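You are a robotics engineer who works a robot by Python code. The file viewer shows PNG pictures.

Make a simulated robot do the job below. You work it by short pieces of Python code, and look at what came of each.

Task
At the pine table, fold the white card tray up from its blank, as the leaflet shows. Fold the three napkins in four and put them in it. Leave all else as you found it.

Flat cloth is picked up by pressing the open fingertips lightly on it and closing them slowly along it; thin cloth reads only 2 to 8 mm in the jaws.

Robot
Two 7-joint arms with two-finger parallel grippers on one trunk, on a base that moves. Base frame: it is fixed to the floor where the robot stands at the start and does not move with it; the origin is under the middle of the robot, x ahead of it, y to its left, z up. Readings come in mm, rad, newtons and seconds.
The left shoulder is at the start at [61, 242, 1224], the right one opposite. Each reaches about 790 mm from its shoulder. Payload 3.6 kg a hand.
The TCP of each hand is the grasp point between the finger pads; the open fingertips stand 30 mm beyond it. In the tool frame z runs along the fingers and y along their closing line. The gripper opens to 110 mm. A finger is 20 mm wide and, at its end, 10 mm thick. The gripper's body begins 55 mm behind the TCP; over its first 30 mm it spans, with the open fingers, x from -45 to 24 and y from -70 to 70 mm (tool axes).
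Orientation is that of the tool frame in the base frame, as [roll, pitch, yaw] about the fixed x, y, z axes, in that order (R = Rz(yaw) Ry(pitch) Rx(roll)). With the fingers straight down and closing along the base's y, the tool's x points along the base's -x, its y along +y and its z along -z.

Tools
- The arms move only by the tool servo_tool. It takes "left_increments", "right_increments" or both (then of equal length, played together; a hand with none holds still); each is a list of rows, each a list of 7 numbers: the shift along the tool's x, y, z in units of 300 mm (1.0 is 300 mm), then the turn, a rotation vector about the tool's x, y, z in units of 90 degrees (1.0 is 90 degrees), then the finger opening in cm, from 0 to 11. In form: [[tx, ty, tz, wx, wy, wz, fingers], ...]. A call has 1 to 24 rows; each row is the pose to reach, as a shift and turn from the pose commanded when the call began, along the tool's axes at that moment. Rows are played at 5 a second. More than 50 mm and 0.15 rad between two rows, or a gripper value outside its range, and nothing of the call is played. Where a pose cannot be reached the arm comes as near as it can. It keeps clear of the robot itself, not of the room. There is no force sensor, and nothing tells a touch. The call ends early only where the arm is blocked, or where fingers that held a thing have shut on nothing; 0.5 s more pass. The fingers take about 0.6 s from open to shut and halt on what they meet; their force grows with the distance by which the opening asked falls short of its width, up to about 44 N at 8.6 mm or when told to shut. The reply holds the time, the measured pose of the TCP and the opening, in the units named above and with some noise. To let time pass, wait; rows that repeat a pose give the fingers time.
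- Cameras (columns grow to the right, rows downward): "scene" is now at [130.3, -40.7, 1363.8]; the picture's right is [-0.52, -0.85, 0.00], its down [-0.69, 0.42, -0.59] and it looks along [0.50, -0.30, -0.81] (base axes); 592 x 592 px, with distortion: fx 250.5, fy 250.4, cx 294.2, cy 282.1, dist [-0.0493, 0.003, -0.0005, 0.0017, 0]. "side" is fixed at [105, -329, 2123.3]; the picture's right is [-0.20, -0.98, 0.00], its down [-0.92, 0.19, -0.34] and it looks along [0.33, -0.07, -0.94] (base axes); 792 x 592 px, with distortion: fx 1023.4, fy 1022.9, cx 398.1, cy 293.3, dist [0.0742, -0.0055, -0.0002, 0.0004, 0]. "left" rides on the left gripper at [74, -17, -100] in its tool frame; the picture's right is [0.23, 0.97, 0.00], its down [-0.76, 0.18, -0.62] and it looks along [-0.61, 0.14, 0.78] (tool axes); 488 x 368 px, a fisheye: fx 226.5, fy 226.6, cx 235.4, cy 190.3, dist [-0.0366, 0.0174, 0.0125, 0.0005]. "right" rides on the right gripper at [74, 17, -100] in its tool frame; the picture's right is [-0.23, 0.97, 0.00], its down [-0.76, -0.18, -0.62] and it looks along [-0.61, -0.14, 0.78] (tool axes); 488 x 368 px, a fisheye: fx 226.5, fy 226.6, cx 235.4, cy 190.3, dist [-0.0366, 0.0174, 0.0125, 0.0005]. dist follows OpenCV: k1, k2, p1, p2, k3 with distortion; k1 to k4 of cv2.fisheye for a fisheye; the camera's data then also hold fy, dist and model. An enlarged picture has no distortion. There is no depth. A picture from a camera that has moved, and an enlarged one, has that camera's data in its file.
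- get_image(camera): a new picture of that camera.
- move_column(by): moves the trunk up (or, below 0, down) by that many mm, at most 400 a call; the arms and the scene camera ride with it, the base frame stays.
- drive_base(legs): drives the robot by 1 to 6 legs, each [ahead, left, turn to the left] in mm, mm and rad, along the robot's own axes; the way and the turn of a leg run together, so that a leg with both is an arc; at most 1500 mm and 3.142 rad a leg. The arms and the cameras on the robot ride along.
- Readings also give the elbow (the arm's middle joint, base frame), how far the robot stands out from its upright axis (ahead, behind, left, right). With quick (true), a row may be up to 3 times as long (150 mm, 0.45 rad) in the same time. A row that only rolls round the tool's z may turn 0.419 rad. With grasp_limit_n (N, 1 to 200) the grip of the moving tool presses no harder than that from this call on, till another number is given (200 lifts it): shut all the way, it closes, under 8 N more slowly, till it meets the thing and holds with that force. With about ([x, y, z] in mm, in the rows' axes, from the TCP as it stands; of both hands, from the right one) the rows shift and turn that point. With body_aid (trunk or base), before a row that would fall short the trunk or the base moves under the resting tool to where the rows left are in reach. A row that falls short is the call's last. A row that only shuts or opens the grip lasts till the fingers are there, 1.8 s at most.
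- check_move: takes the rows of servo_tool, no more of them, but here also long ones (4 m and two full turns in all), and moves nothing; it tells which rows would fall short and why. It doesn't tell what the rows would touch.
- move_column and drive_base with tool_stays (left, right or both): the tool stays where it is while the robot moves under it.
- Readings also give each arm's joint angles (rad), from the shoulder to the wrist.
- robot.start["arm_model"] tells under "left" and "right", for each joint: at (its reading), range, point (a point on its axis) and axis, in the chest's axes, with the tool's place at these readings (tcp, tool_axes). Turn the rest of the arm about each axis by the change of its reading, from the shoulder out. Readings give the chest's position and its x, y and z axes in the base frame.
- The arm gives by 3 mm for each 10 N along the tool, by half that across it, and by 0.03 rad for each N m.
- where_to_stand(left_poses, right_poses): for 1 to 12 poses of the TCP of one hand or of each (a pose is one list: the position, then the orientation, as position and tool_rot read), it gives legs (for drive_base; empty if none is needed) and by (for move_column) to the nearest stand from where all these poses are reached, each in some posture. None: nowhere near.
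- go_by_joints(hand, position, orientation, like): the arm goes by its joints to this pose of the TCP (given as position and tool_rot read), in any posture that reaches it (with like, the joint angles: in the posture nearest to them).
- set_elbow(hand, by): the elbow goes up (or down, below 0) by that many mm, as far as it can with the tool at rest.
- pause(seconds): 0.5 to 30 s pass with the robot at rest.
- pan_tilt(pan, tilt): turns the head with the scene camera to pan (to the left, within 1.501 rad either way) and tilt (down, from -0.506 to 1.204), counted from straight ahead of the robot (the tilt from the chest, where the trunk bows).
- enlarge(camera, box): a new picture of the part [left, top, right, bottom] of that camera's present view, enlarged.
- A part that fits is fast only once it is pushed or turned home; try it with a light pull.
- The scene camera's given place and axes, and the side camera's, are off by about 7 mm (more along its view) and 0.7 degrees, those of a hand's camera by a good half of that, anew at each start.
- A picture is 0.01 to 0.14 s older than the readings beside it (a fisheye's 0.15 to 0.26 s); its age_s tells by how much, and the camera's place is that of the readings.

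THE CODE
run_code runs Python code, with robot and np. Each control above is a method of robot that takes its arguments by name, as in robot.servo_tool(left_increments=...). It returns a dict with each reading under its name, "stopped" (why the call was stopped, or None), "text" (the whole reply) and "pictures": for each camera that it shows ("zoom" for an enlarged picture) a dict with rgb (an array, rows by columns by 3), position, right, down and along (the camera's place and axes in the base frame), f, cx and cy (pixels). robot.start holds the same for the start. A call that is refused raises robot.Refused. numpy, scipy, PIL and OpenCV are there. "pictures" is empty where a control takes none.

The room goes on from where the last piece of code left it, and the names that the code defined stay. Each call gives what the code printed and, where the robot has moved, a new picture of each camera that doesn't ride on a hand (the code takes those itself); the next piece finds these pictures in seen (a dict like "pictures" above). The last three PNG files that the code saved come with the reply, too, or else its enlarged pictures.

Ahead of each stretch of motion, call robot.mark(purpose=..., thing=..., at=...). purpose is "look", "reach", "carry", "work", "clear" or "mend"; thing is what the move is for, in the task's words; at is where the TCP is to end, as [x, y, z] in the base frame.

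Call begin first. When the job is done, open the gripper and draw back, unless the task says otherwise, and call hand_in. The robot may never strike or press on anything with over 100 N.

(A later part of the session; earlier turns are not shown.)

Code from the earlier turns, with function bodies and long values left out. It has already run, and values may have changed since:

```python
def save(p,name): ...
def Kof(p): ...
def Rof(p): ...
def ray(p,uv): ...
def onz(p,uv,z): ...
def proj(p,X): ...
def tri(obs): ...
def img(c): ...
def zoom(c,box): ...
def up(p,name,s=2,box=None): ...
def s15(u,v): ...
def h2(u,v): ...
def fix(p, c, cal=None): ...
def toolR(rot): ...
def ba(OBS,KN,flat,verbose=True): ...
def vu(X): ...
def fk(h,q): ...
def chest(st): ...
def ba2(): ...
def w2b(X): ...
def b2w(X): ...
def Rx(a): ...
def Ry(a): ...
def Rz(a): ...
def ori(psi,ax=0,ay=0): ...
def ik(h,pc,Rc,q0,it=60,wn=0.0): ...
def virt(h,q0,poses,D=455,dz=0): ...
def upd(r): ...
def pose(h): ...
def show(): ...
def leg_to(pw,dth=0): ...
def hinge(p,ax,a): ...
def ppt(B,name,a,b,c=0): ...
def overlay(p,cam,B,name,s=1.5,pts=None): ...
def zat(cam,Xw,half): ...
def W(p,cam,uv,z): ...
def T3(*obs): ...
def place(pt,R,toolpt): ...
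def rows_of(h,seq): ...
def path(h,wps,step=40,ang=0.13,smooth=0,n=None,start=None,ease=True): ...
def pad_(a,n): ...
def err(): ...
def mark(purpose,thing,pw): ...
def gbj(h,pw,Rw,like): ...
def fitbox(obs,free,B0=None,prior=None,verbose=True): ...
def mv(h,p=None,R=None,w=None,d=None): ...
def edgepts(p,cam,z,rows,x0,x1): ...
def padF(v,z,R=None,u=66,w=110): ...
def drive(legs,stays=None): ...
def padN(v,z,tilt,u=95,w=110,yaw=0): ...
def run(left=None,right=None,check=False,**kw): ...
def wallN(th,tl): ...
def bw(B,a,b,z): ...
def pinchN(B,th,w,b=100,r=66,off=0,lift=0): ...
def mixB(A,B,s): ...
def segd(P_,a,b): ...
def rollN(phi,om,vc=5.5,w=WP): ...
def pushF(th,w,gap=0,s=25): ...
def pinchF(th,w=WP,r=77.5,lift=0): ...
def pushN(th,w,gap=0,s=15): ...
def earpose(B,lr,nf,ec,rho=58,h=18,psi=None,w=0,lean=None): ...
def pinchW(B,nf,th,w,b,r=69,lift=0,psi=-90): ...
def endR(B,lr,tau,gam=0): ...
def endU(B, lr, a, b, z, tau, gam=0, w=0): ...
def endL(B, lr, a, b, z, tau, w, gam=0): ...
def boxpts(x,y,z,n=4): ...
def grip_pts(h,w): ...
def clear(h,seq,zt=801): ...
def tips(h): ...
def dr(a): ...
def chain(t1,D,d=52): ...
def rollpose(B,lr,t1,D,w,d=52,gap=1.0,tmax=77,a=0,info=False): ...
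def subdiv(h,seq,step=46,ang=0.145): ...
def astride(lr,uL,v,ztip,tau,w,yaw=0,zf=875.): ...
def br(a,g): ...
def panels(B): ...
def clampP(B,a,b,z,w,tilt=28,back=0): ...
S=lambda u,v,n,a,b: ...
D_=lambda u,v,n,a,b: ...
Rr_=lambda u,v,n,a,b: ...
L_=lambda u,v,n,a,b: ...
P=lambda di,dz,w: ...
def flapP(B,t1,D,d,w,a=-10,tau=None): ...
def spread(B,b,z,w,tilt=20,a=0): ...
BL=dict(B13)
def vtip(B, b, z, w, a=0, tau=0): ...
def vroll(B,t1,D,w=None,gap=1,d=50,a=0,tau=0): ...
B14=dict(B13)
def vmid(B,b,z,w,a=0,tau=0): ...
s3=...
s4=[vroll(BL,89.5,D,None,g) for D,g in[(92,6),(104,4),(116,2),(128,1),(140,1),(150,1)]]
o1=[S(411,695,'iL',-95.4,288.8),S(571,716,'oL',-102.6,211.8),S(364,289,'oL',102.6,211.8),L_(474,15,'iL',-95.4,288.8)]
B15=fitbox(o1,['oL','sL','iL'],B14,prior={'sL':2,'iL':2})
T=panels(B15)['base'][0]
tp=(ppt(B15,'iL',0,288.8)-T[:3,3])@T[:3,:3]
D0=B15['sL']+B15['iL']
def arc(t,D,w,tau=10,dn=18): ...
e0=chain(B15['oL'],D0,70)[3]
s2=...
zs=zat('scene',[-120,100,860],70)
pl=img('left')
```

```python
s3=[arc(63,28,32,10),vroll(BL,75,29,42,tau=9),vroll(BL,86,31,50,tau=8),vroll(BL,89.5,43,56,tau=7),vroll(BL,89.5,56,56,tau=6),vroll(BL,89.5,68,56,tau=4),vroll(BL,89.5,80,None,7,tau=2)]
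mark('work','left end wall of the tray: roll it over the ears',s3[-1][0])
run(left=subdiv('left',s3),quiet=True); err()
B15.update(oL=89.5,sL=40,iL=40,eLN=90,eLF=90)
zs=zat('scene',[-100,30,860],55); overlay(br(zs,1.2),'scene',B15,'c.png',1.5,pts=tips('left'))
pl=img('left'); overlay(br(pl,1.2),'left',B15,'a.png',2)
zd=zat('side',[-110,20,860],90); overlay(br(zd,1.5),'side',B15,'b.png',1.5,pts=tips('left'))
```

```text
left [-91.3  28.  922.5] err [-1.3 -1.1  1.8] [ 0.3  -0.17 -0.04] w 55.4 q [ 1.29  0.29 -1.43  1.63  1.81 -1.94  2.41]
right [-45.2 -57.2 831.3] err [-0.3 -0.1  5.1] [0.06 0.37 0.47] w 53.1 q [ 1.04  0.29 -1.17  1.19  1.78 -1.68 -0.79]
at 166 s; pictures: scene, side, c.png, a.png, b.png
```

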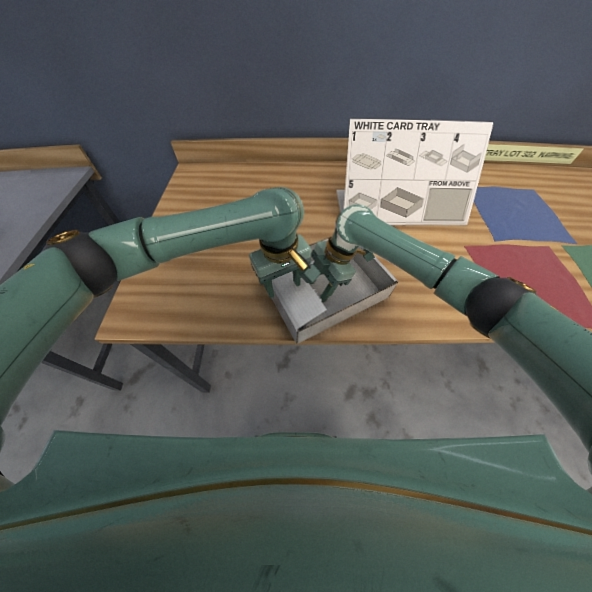

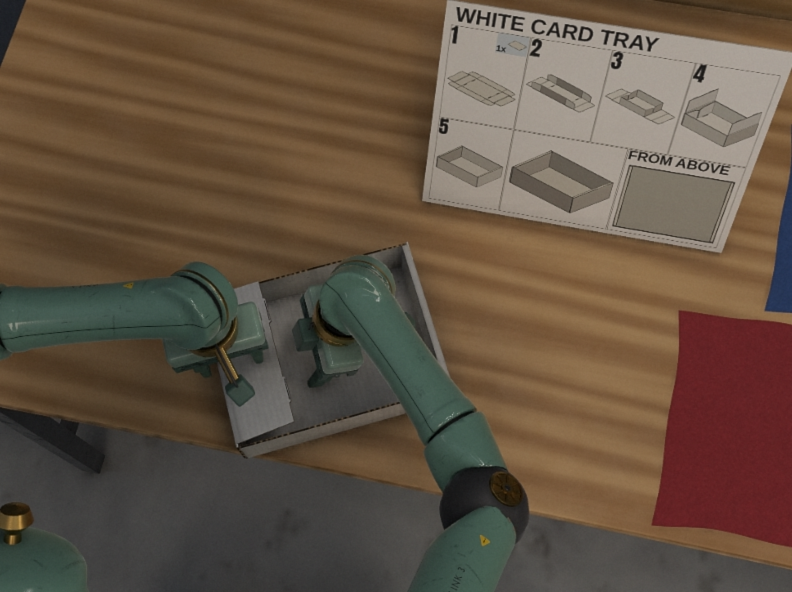

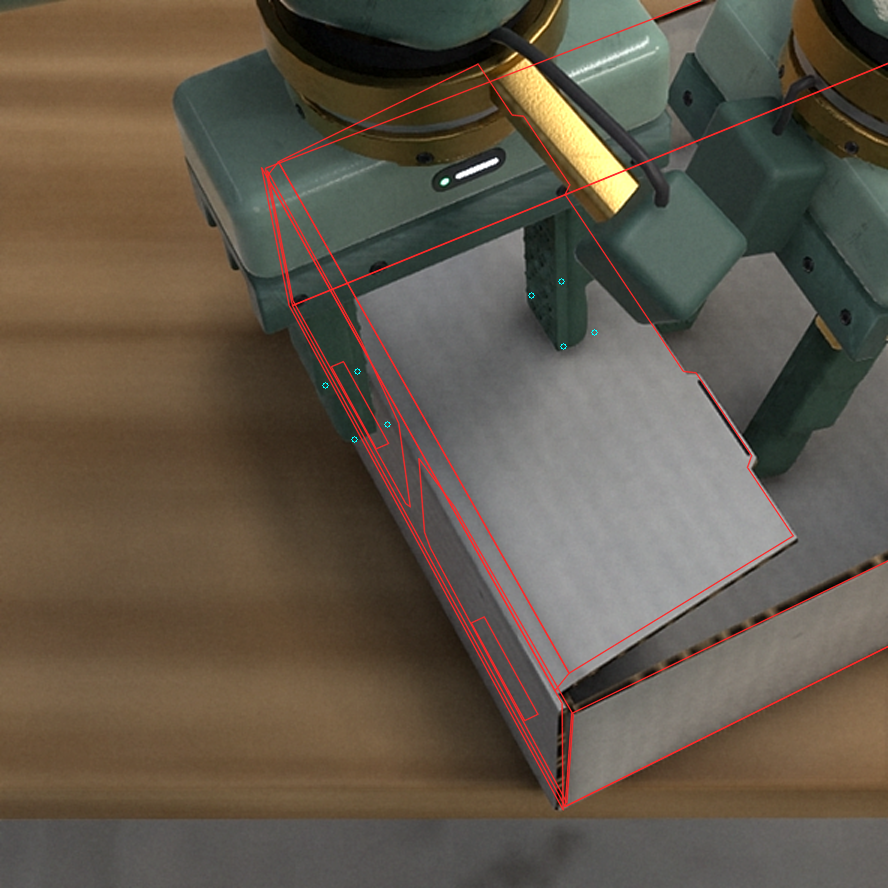

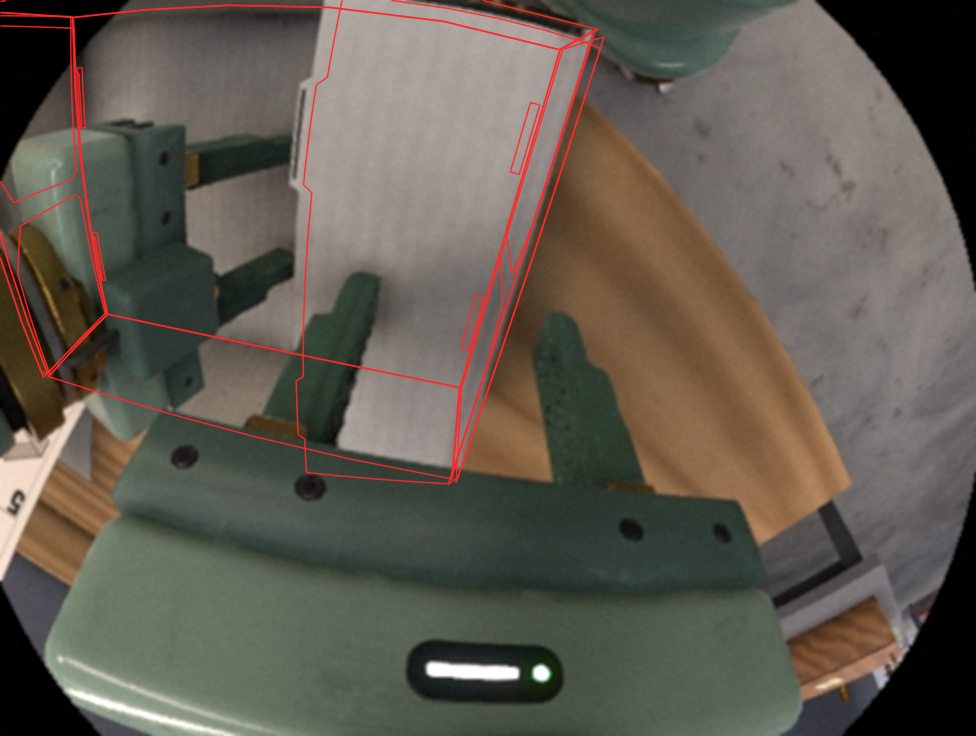

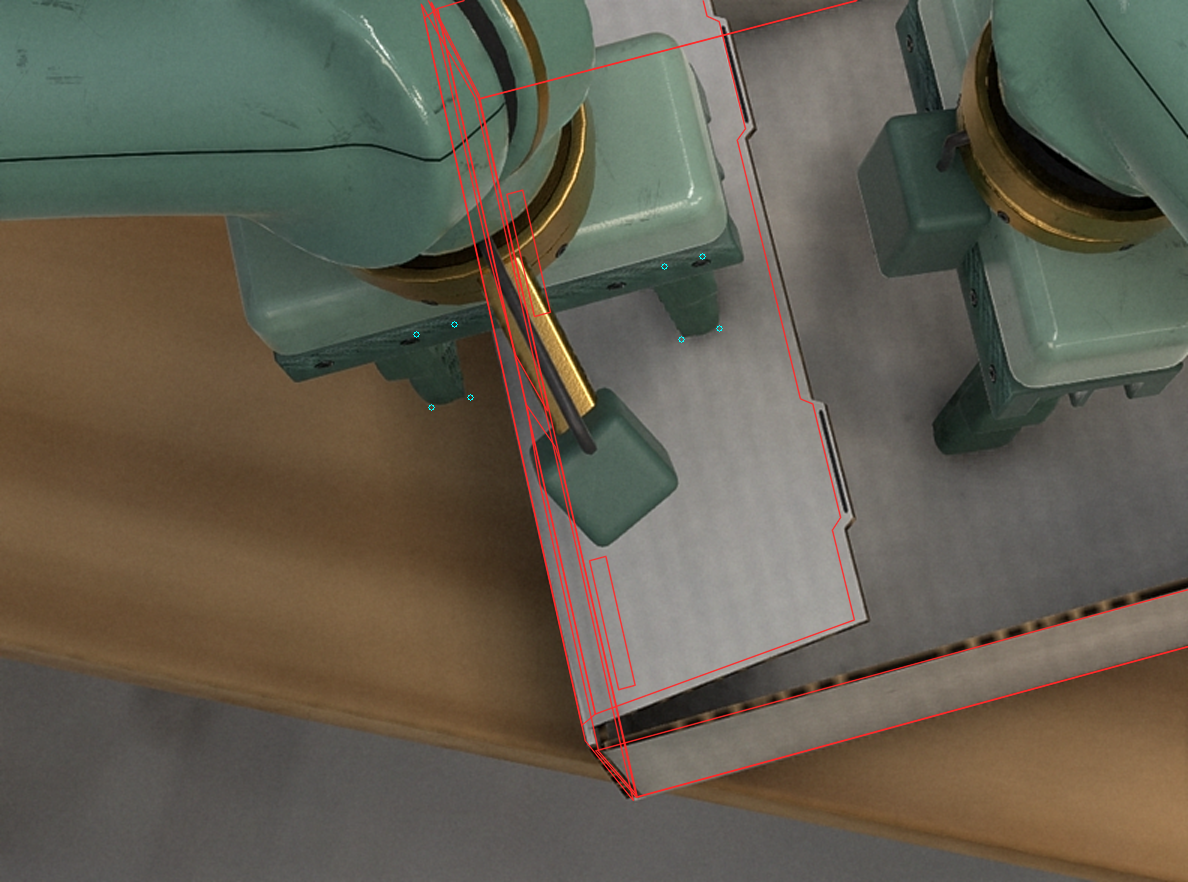

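```python
BL['z']=800.5
s4=[vroll(BL,89.5,D,None,g) for D,g in[(92,5),(104,3),(116,1),(128,0),(140,0),(150,0)]]
run(left=subdiv('left',s4),quiet=True); err()
B15.update(oL=89.5,sL=75,iL=75)
zs=zat('scene',[-100,30,850],50); overlay(br(zs,1.3),'scene',None,'c.png',1.5,pts=tips('left'))
pl=img('left'); overlay(br(pl,1.3),'left',B15,'a.png',2)
zd=zat('side',[-110,20,850],90); overlay(br(zd,1.6),'side',B15,'b.png',1.5,pts=tips('left'))
```

```text
left [-93.3  30.5 867. ] err [-1.4 -2.1  1.7] [-0.23 -0.25 -0.33] w 33.3 q [ 1.19  0.26 -1.45  1.54  1.68 -1.85  2.31]
right [-45.  -57.3 831.3] err [-0.1 -0.2  5.1] [0.06 0.37 0.35] w 53.1 q [ 1.04  0.29 -1.17  1.19  1.78 -1.68 -0.79]
at 167 s; pictures: scene, side, c.png, a.png, b.png
```

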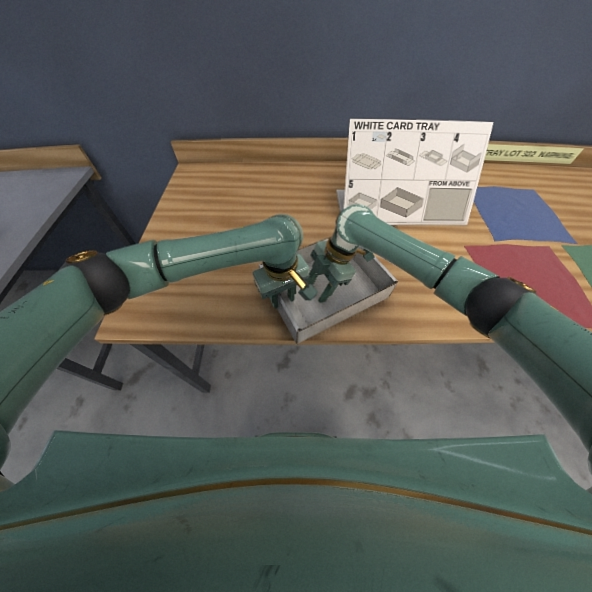

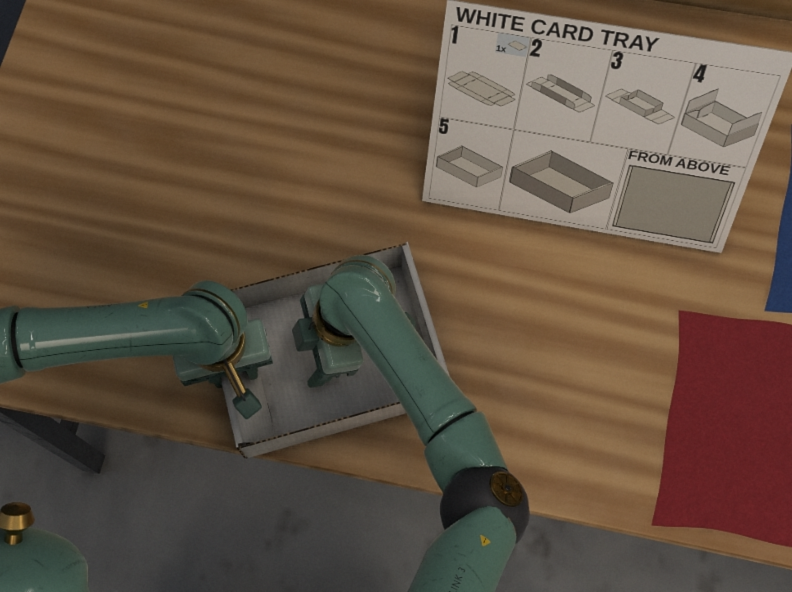

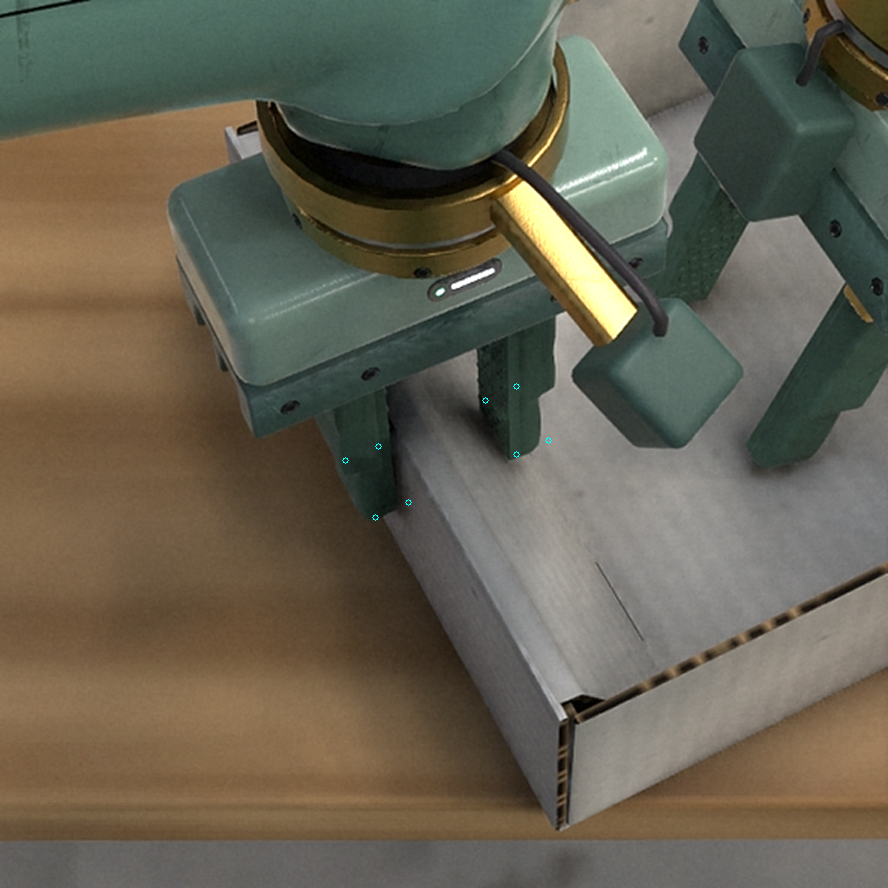

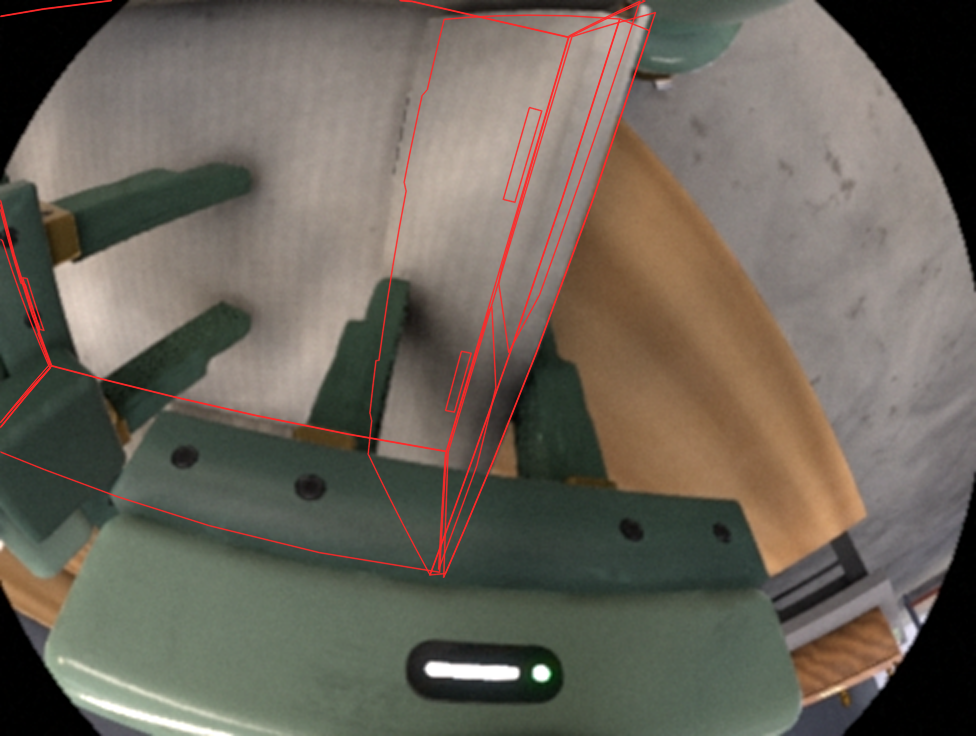

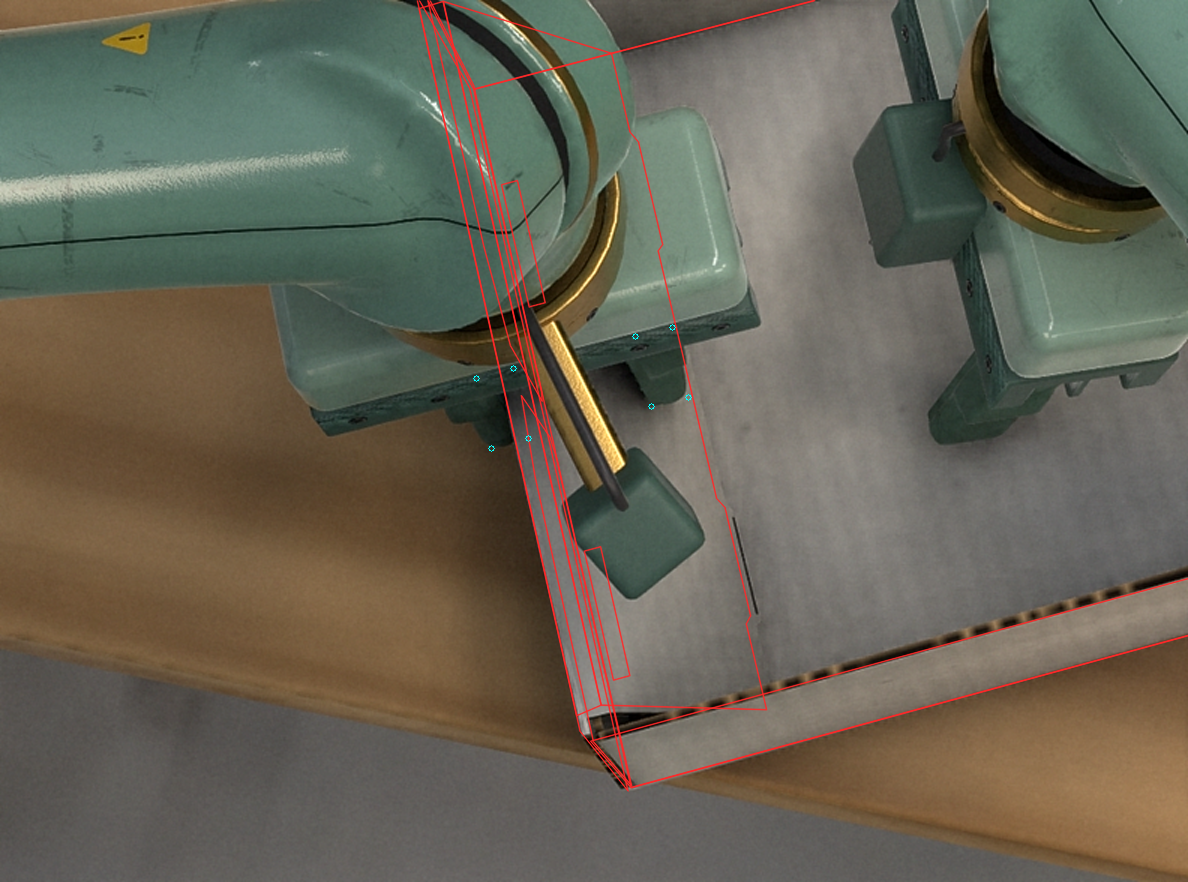

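```python
def astB(B,ztip,tau,w,bL=138.,zf=876.,a=0):
    R=endR(B,'L',tau); l=(zf-ztip)/np.cos(np.radians(tau))
    return (place(bw(B,a,bL,zf),R,[0,w/2,30-l]),R,w)
seq=[astB(BL,*k) for k in[(833,-3,37),(825,-5,40),(818,-6,39),(817.5,-5.5,30),(817.5,-4,21),(817.5,-2,14),(817.5,0,7),(817.5,0,7)]]
mark('work','left inner wall: press it out against the ears',seq[-1][0])
run(left=seq,quiet=True,grasp_limit_n=30); err()
zs=zat('scene',[-100,30,840],50); up(br(zs,1.4),'c.png',1.5)
pr=img('right'); up(br(pr,1.4),'a.png',2)
zd=zat('side',[-110,20,850],90); up(br(zd,1.7),'b.png',1.5)
```

```text
left [-97.5  40.3 851.9] err [-0.1 -2.9  4.4] [-0.79 -0.67 -0.16] w 15.8 q [ 1.16  0.3  -1.46  1.56  1.63 -1.81  2.28]
right [-44.7 -57.3 831.3] err [ 0.2 -0.2  5.1] [0.16 0.3  0.26] w 53.1 q [ 1.04  0.29 -1.17  1.19  1.78 -1.68 -0.79]
at 169 s; pictures: scene, side, c.png, a.png, b.png
```

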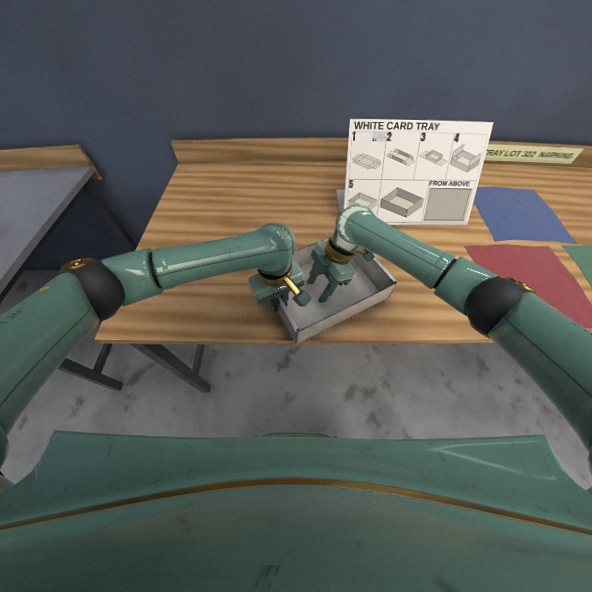

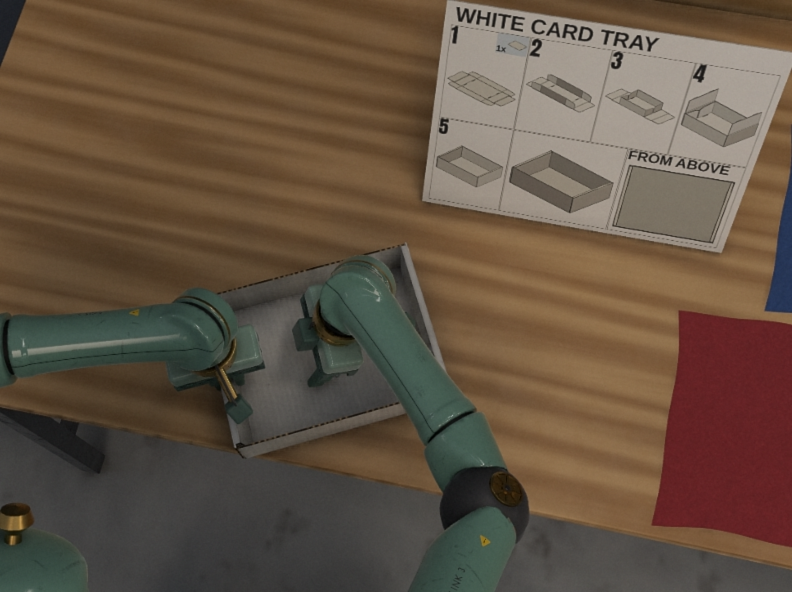

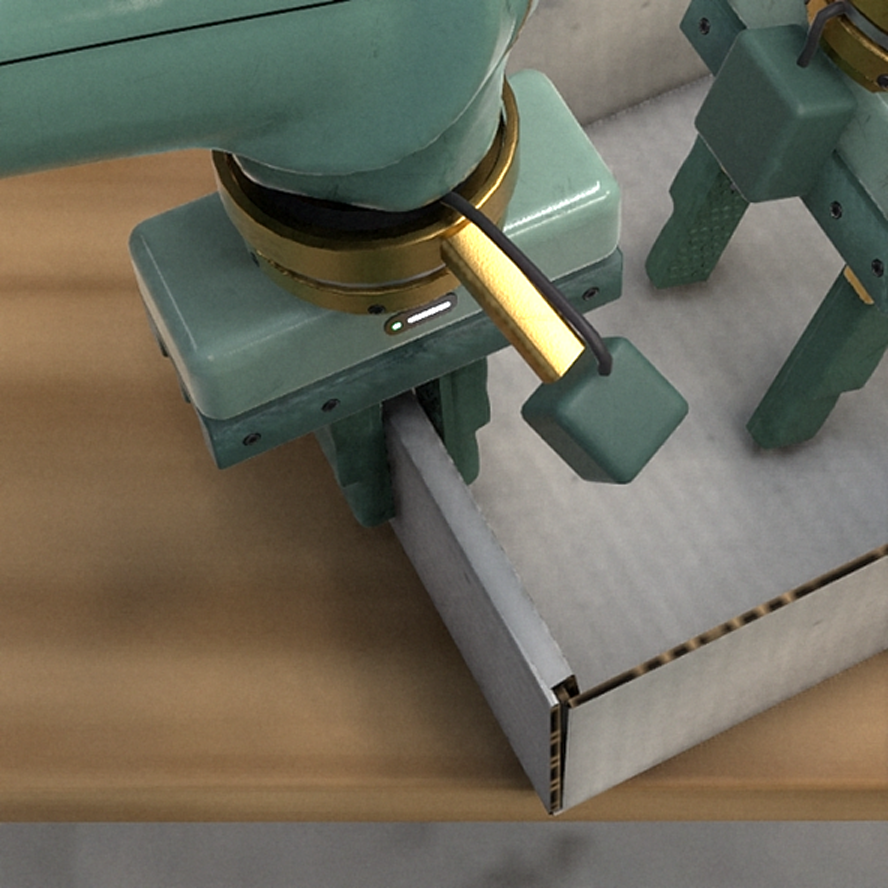

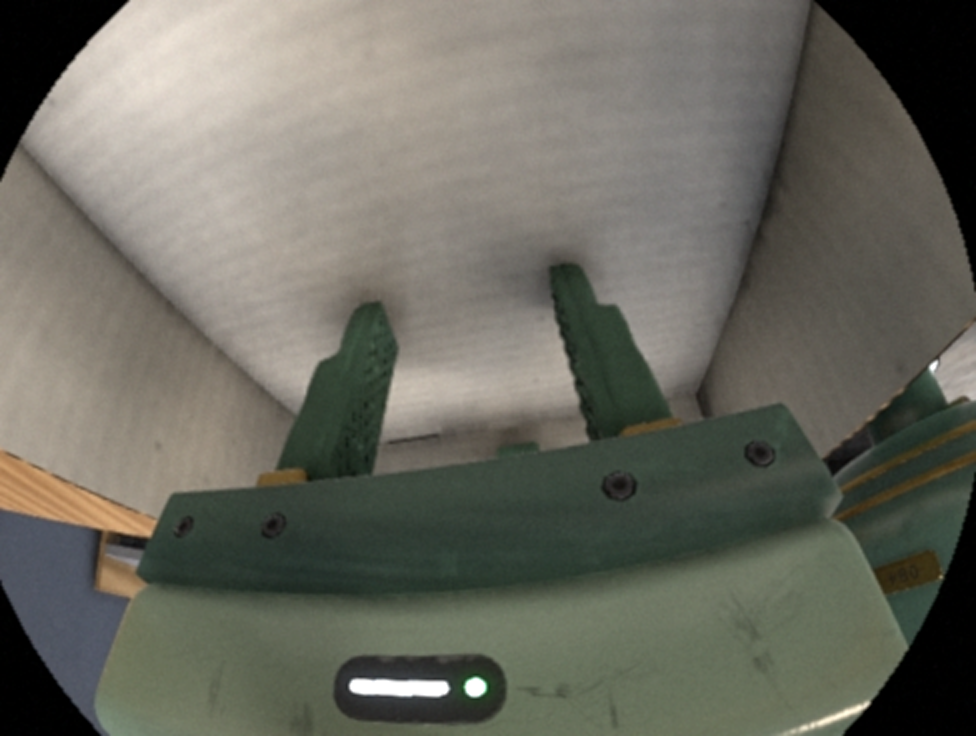

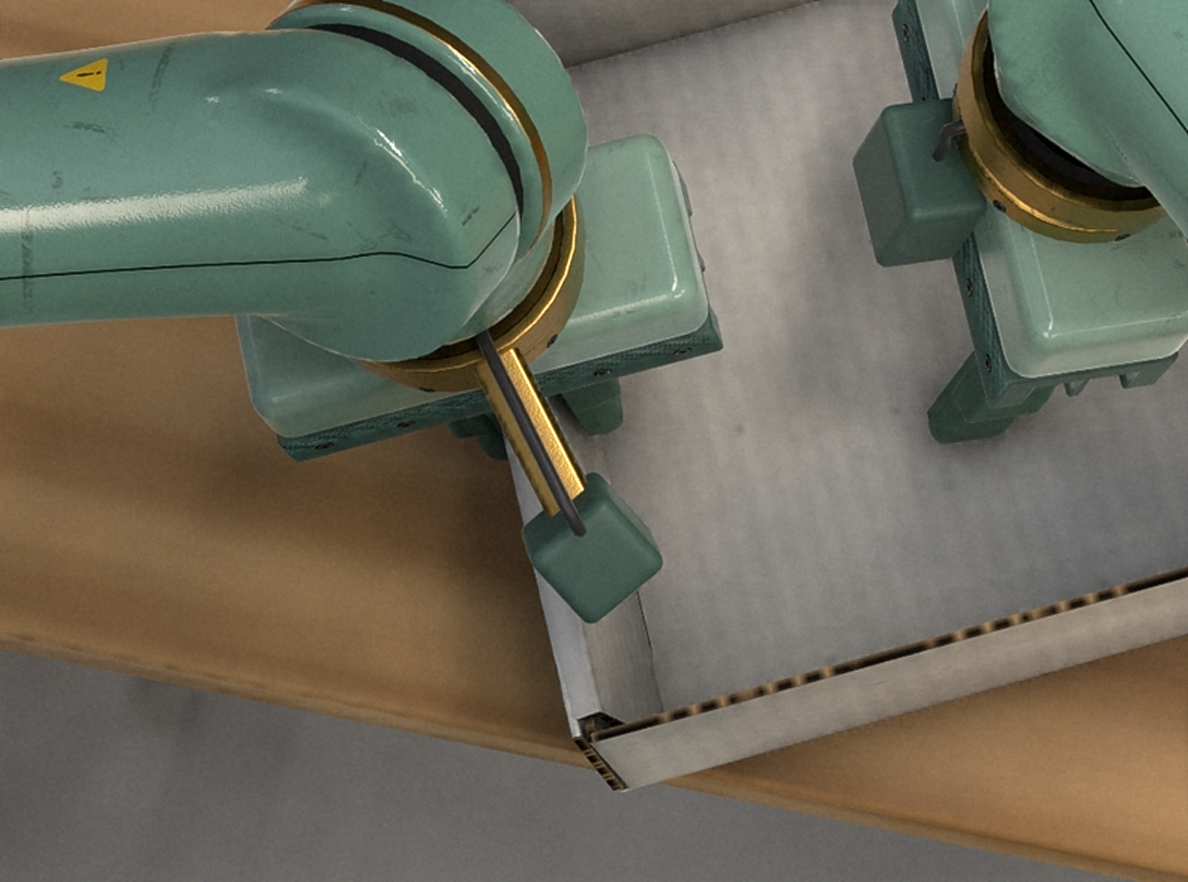

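```python
seq=[astB(BL,*k) for k in[(821.5,-1.5,22),(825,-2,21.5),(826,-1.2,14),(826,0,7),(826,0,7)]]
run(left=seq,quiet=True); err()
zs=zat('scene',[-100,30,840],50); up(br(zs,1.4),'c.png',1.5)
pr=img('right'); up(br(pr,1.4),'a.png',2)
zd=zat('side',[-110,20,850],90); up(br(zd,1.7),'b.png',1.5)
```

```text
left [-98.   42.8 854.6] err [-0.6 -0.4 -1.4] [-0.18 -0.1   0.08] w 9.2 q [ 1.17  0.3  -1.46  1.56  1.65 -1.83  2.3 ]
right [-43.7 -57.5 831.9] err [ 1.2 -0.4  5.7] [0.01 0.22 0.2 ] w 53.1 q [ 1.04  0.29 -1.17  1.19  1.78 -1.68 -0.79]
at 171 s; pictures: scene, side, c.png, a.png, b.png
```

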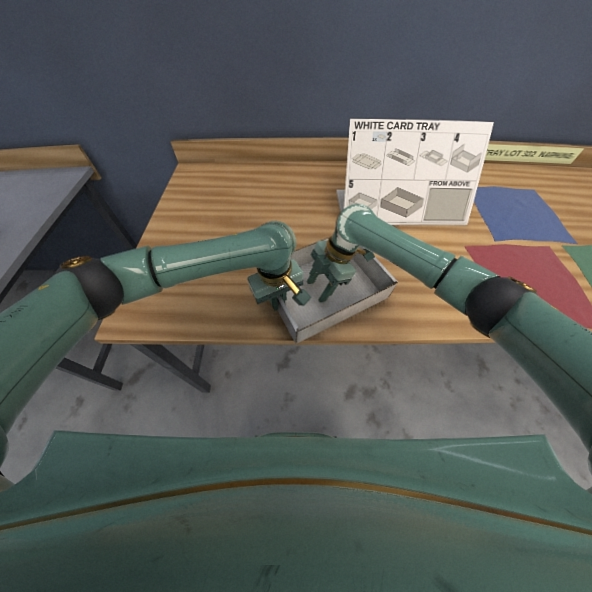

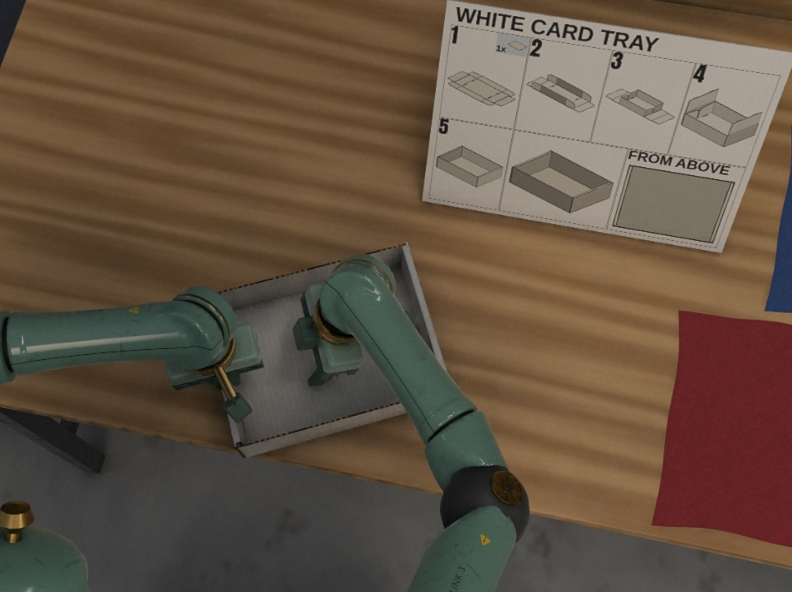

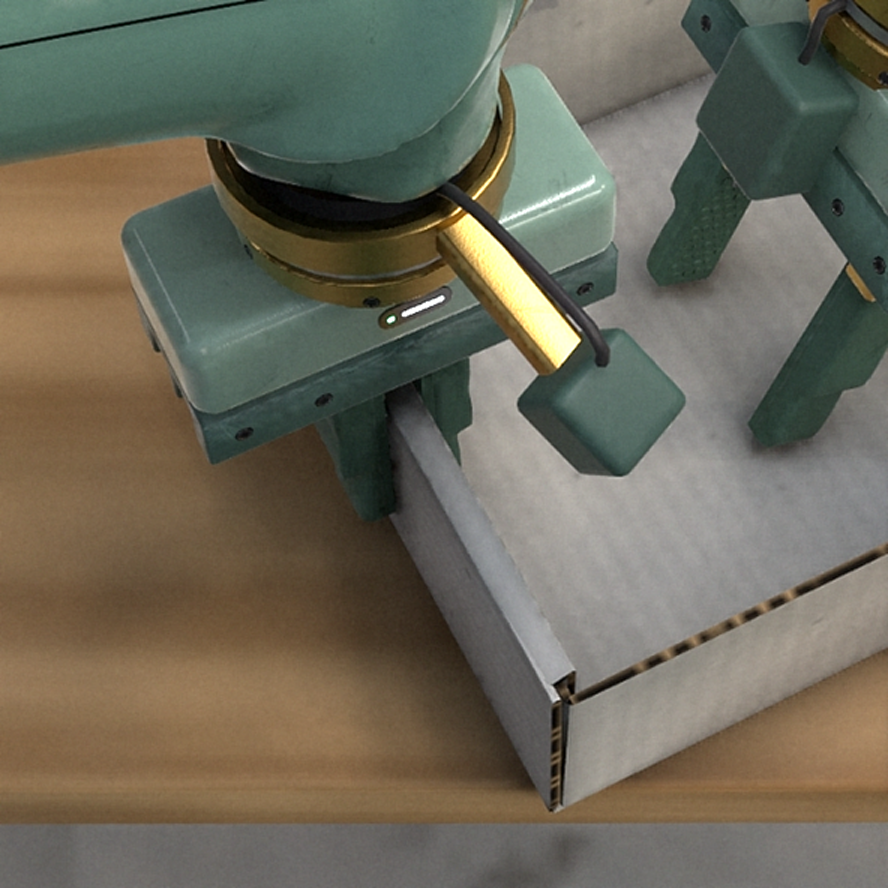

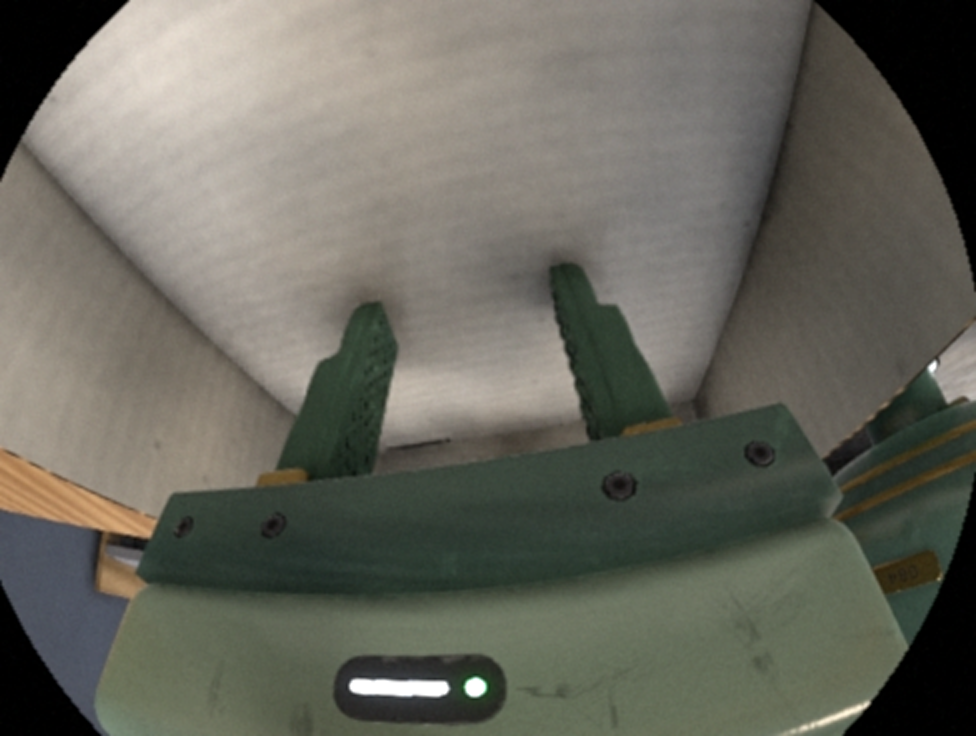

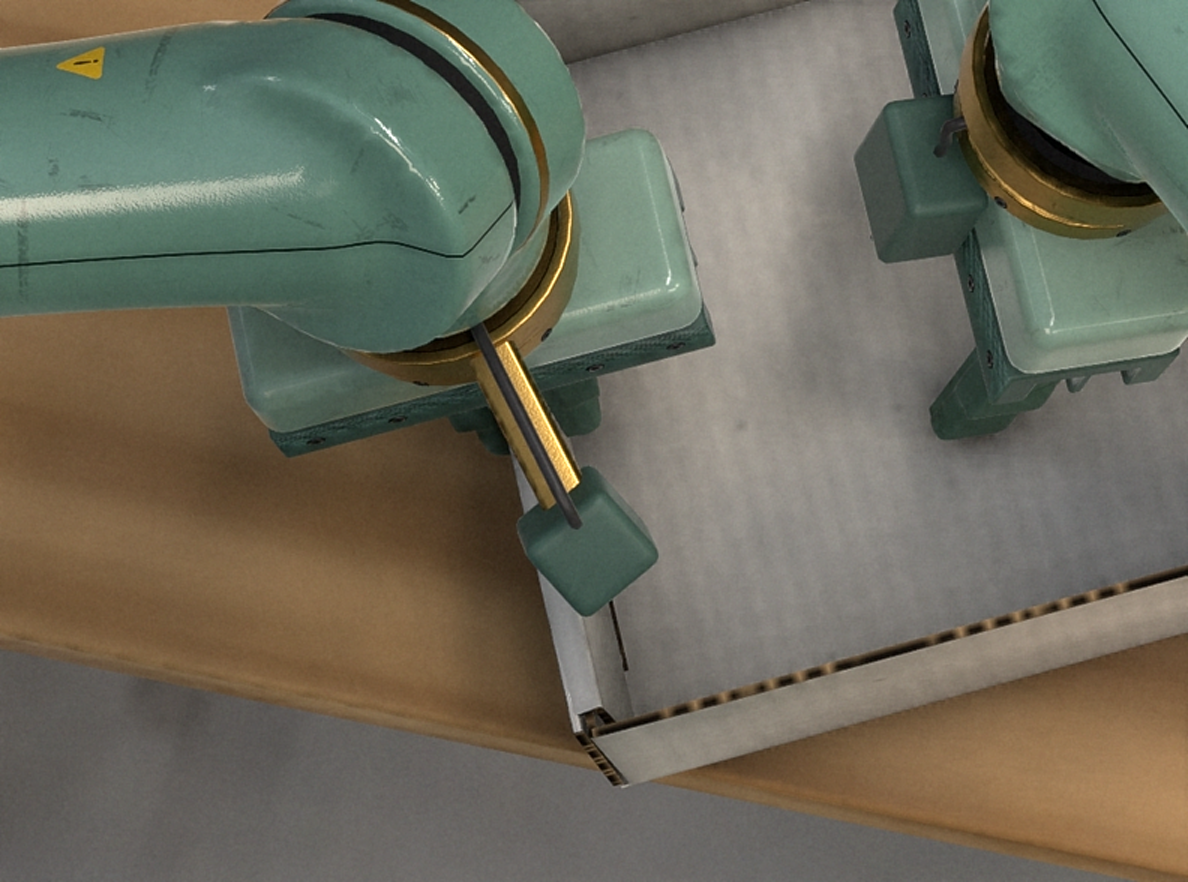

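```python
seq=[astB(BL,*k) for k in[(824,-1.2,7),(822,-2.2,7),(820,-2.2,7),(818.5,-2.2,7)]]
run(left=seq,quiet=True); err()
zd=zat('side',[-150,5,830],45); up(br(zd,1.9),'b.png',1.3)
ze=zat('right',[-90,40,805],50); up(br(ze,1.5),'a.png',1.6)
```

```text
left [-98.1  42.5 853.6] err [-0.2 -1.6  5.3] [-1.16 -0.86 -0.04] w 9.2 q [ 1.17  0.28 -1.47  1.54  1.66 -1.84  2.3 ]
right [-43.8 -57.4 831.5] err [ 1.1 -0.4  5.3] [0.01 0.22 0.31] w 53.1 q [ 1.04  0.29 -1.17  1.19  1.78 -1.68 -0.8 ]
at 172 s; pictures: scene, side, b.png, a.png
```

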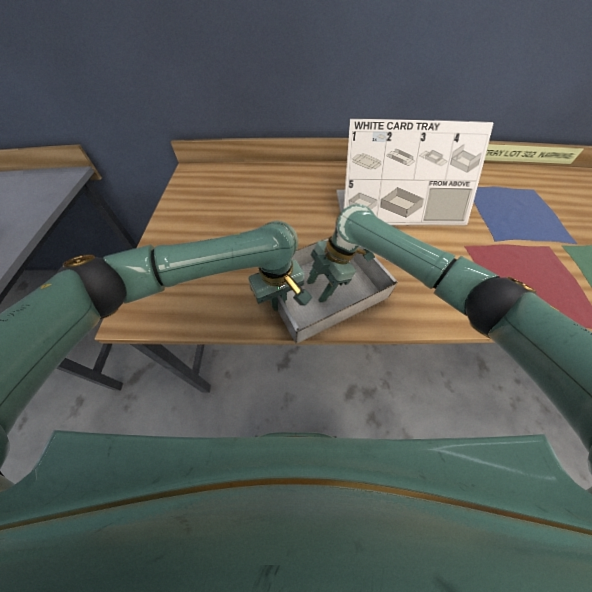

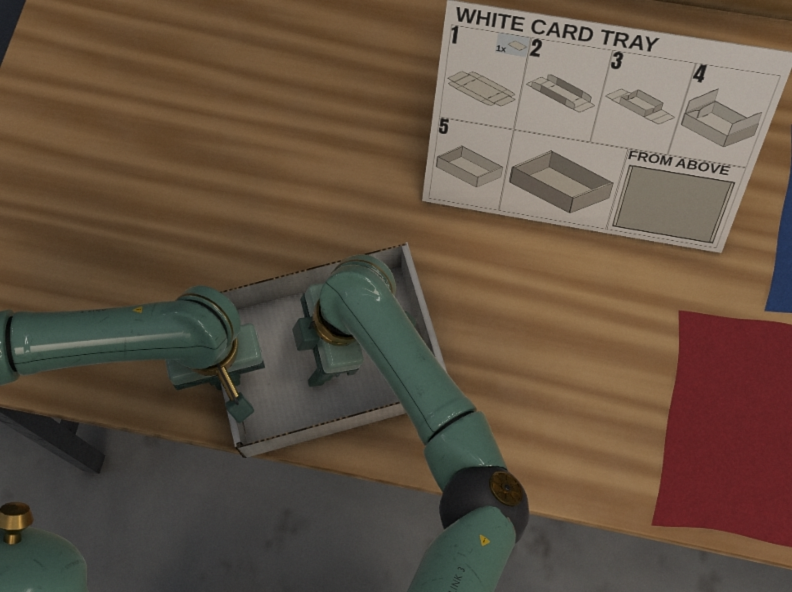

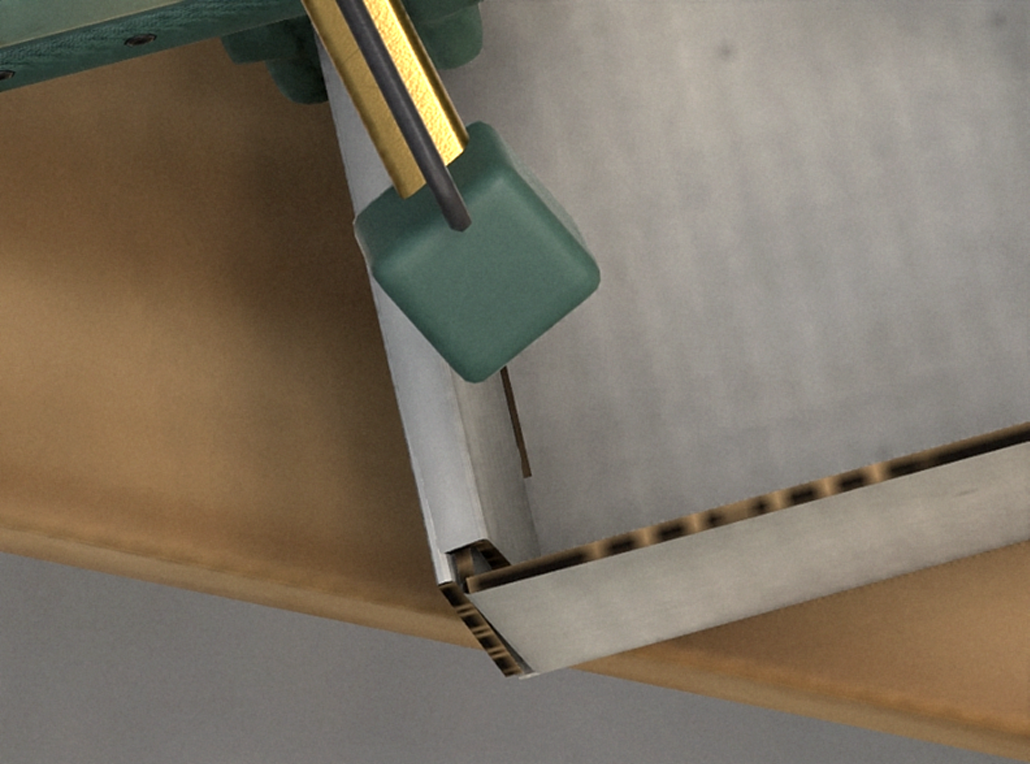

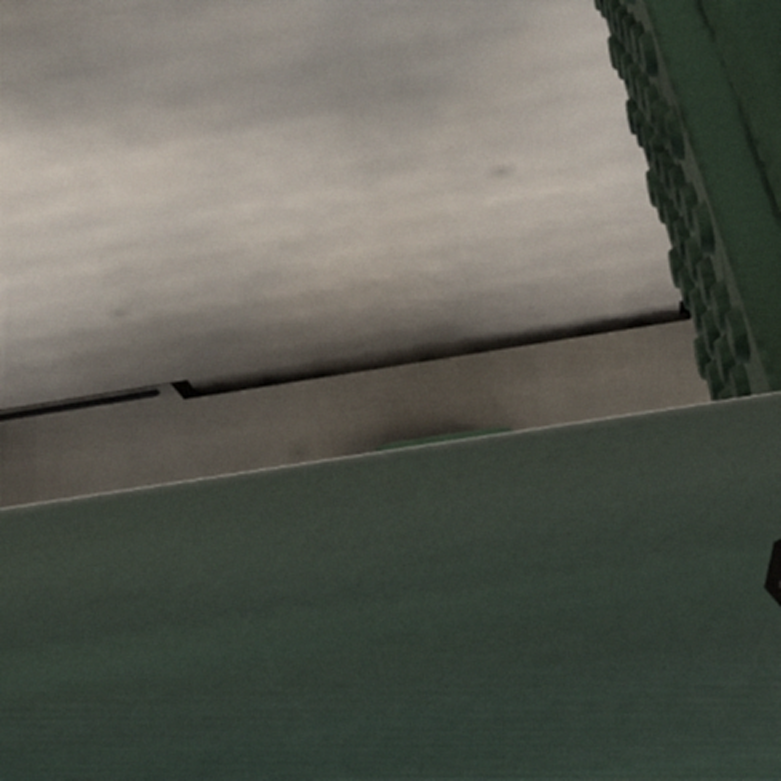

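```python
seq=[astB(BL,*k) for k in[(818.5,-2,10.1),(817,-1.5,10.1),(815,-1.2,10.1)]]
run(left=seq,quiet=True); err()
zd=zat('side',[-150,5,830],45); up(br(zd,1.9),'b.png',1.3)
ze=zat('right',[-90,40,805],50); up(br(ze,1.5),'a.png',1.6)
```

```text
left [-98.3  42.  846.5] err [-1.3 -0.4  1.6] [-0.47 -0.63 -0.27] w 9.2 q [ 1.16  0.28 -1.47  1.53  1.64 -1.82  2.29]
right [-43.7 -57.6 831.5] err [ 1.2 -0.6  5.3] [-0.04  0.07  0.27] w 53.1 q [ 1.04  0.29 -1.17  1.19  1.78 -1.68 -0.8 ]
at 173 s; pictures: scene, side, b.png, a.png
```

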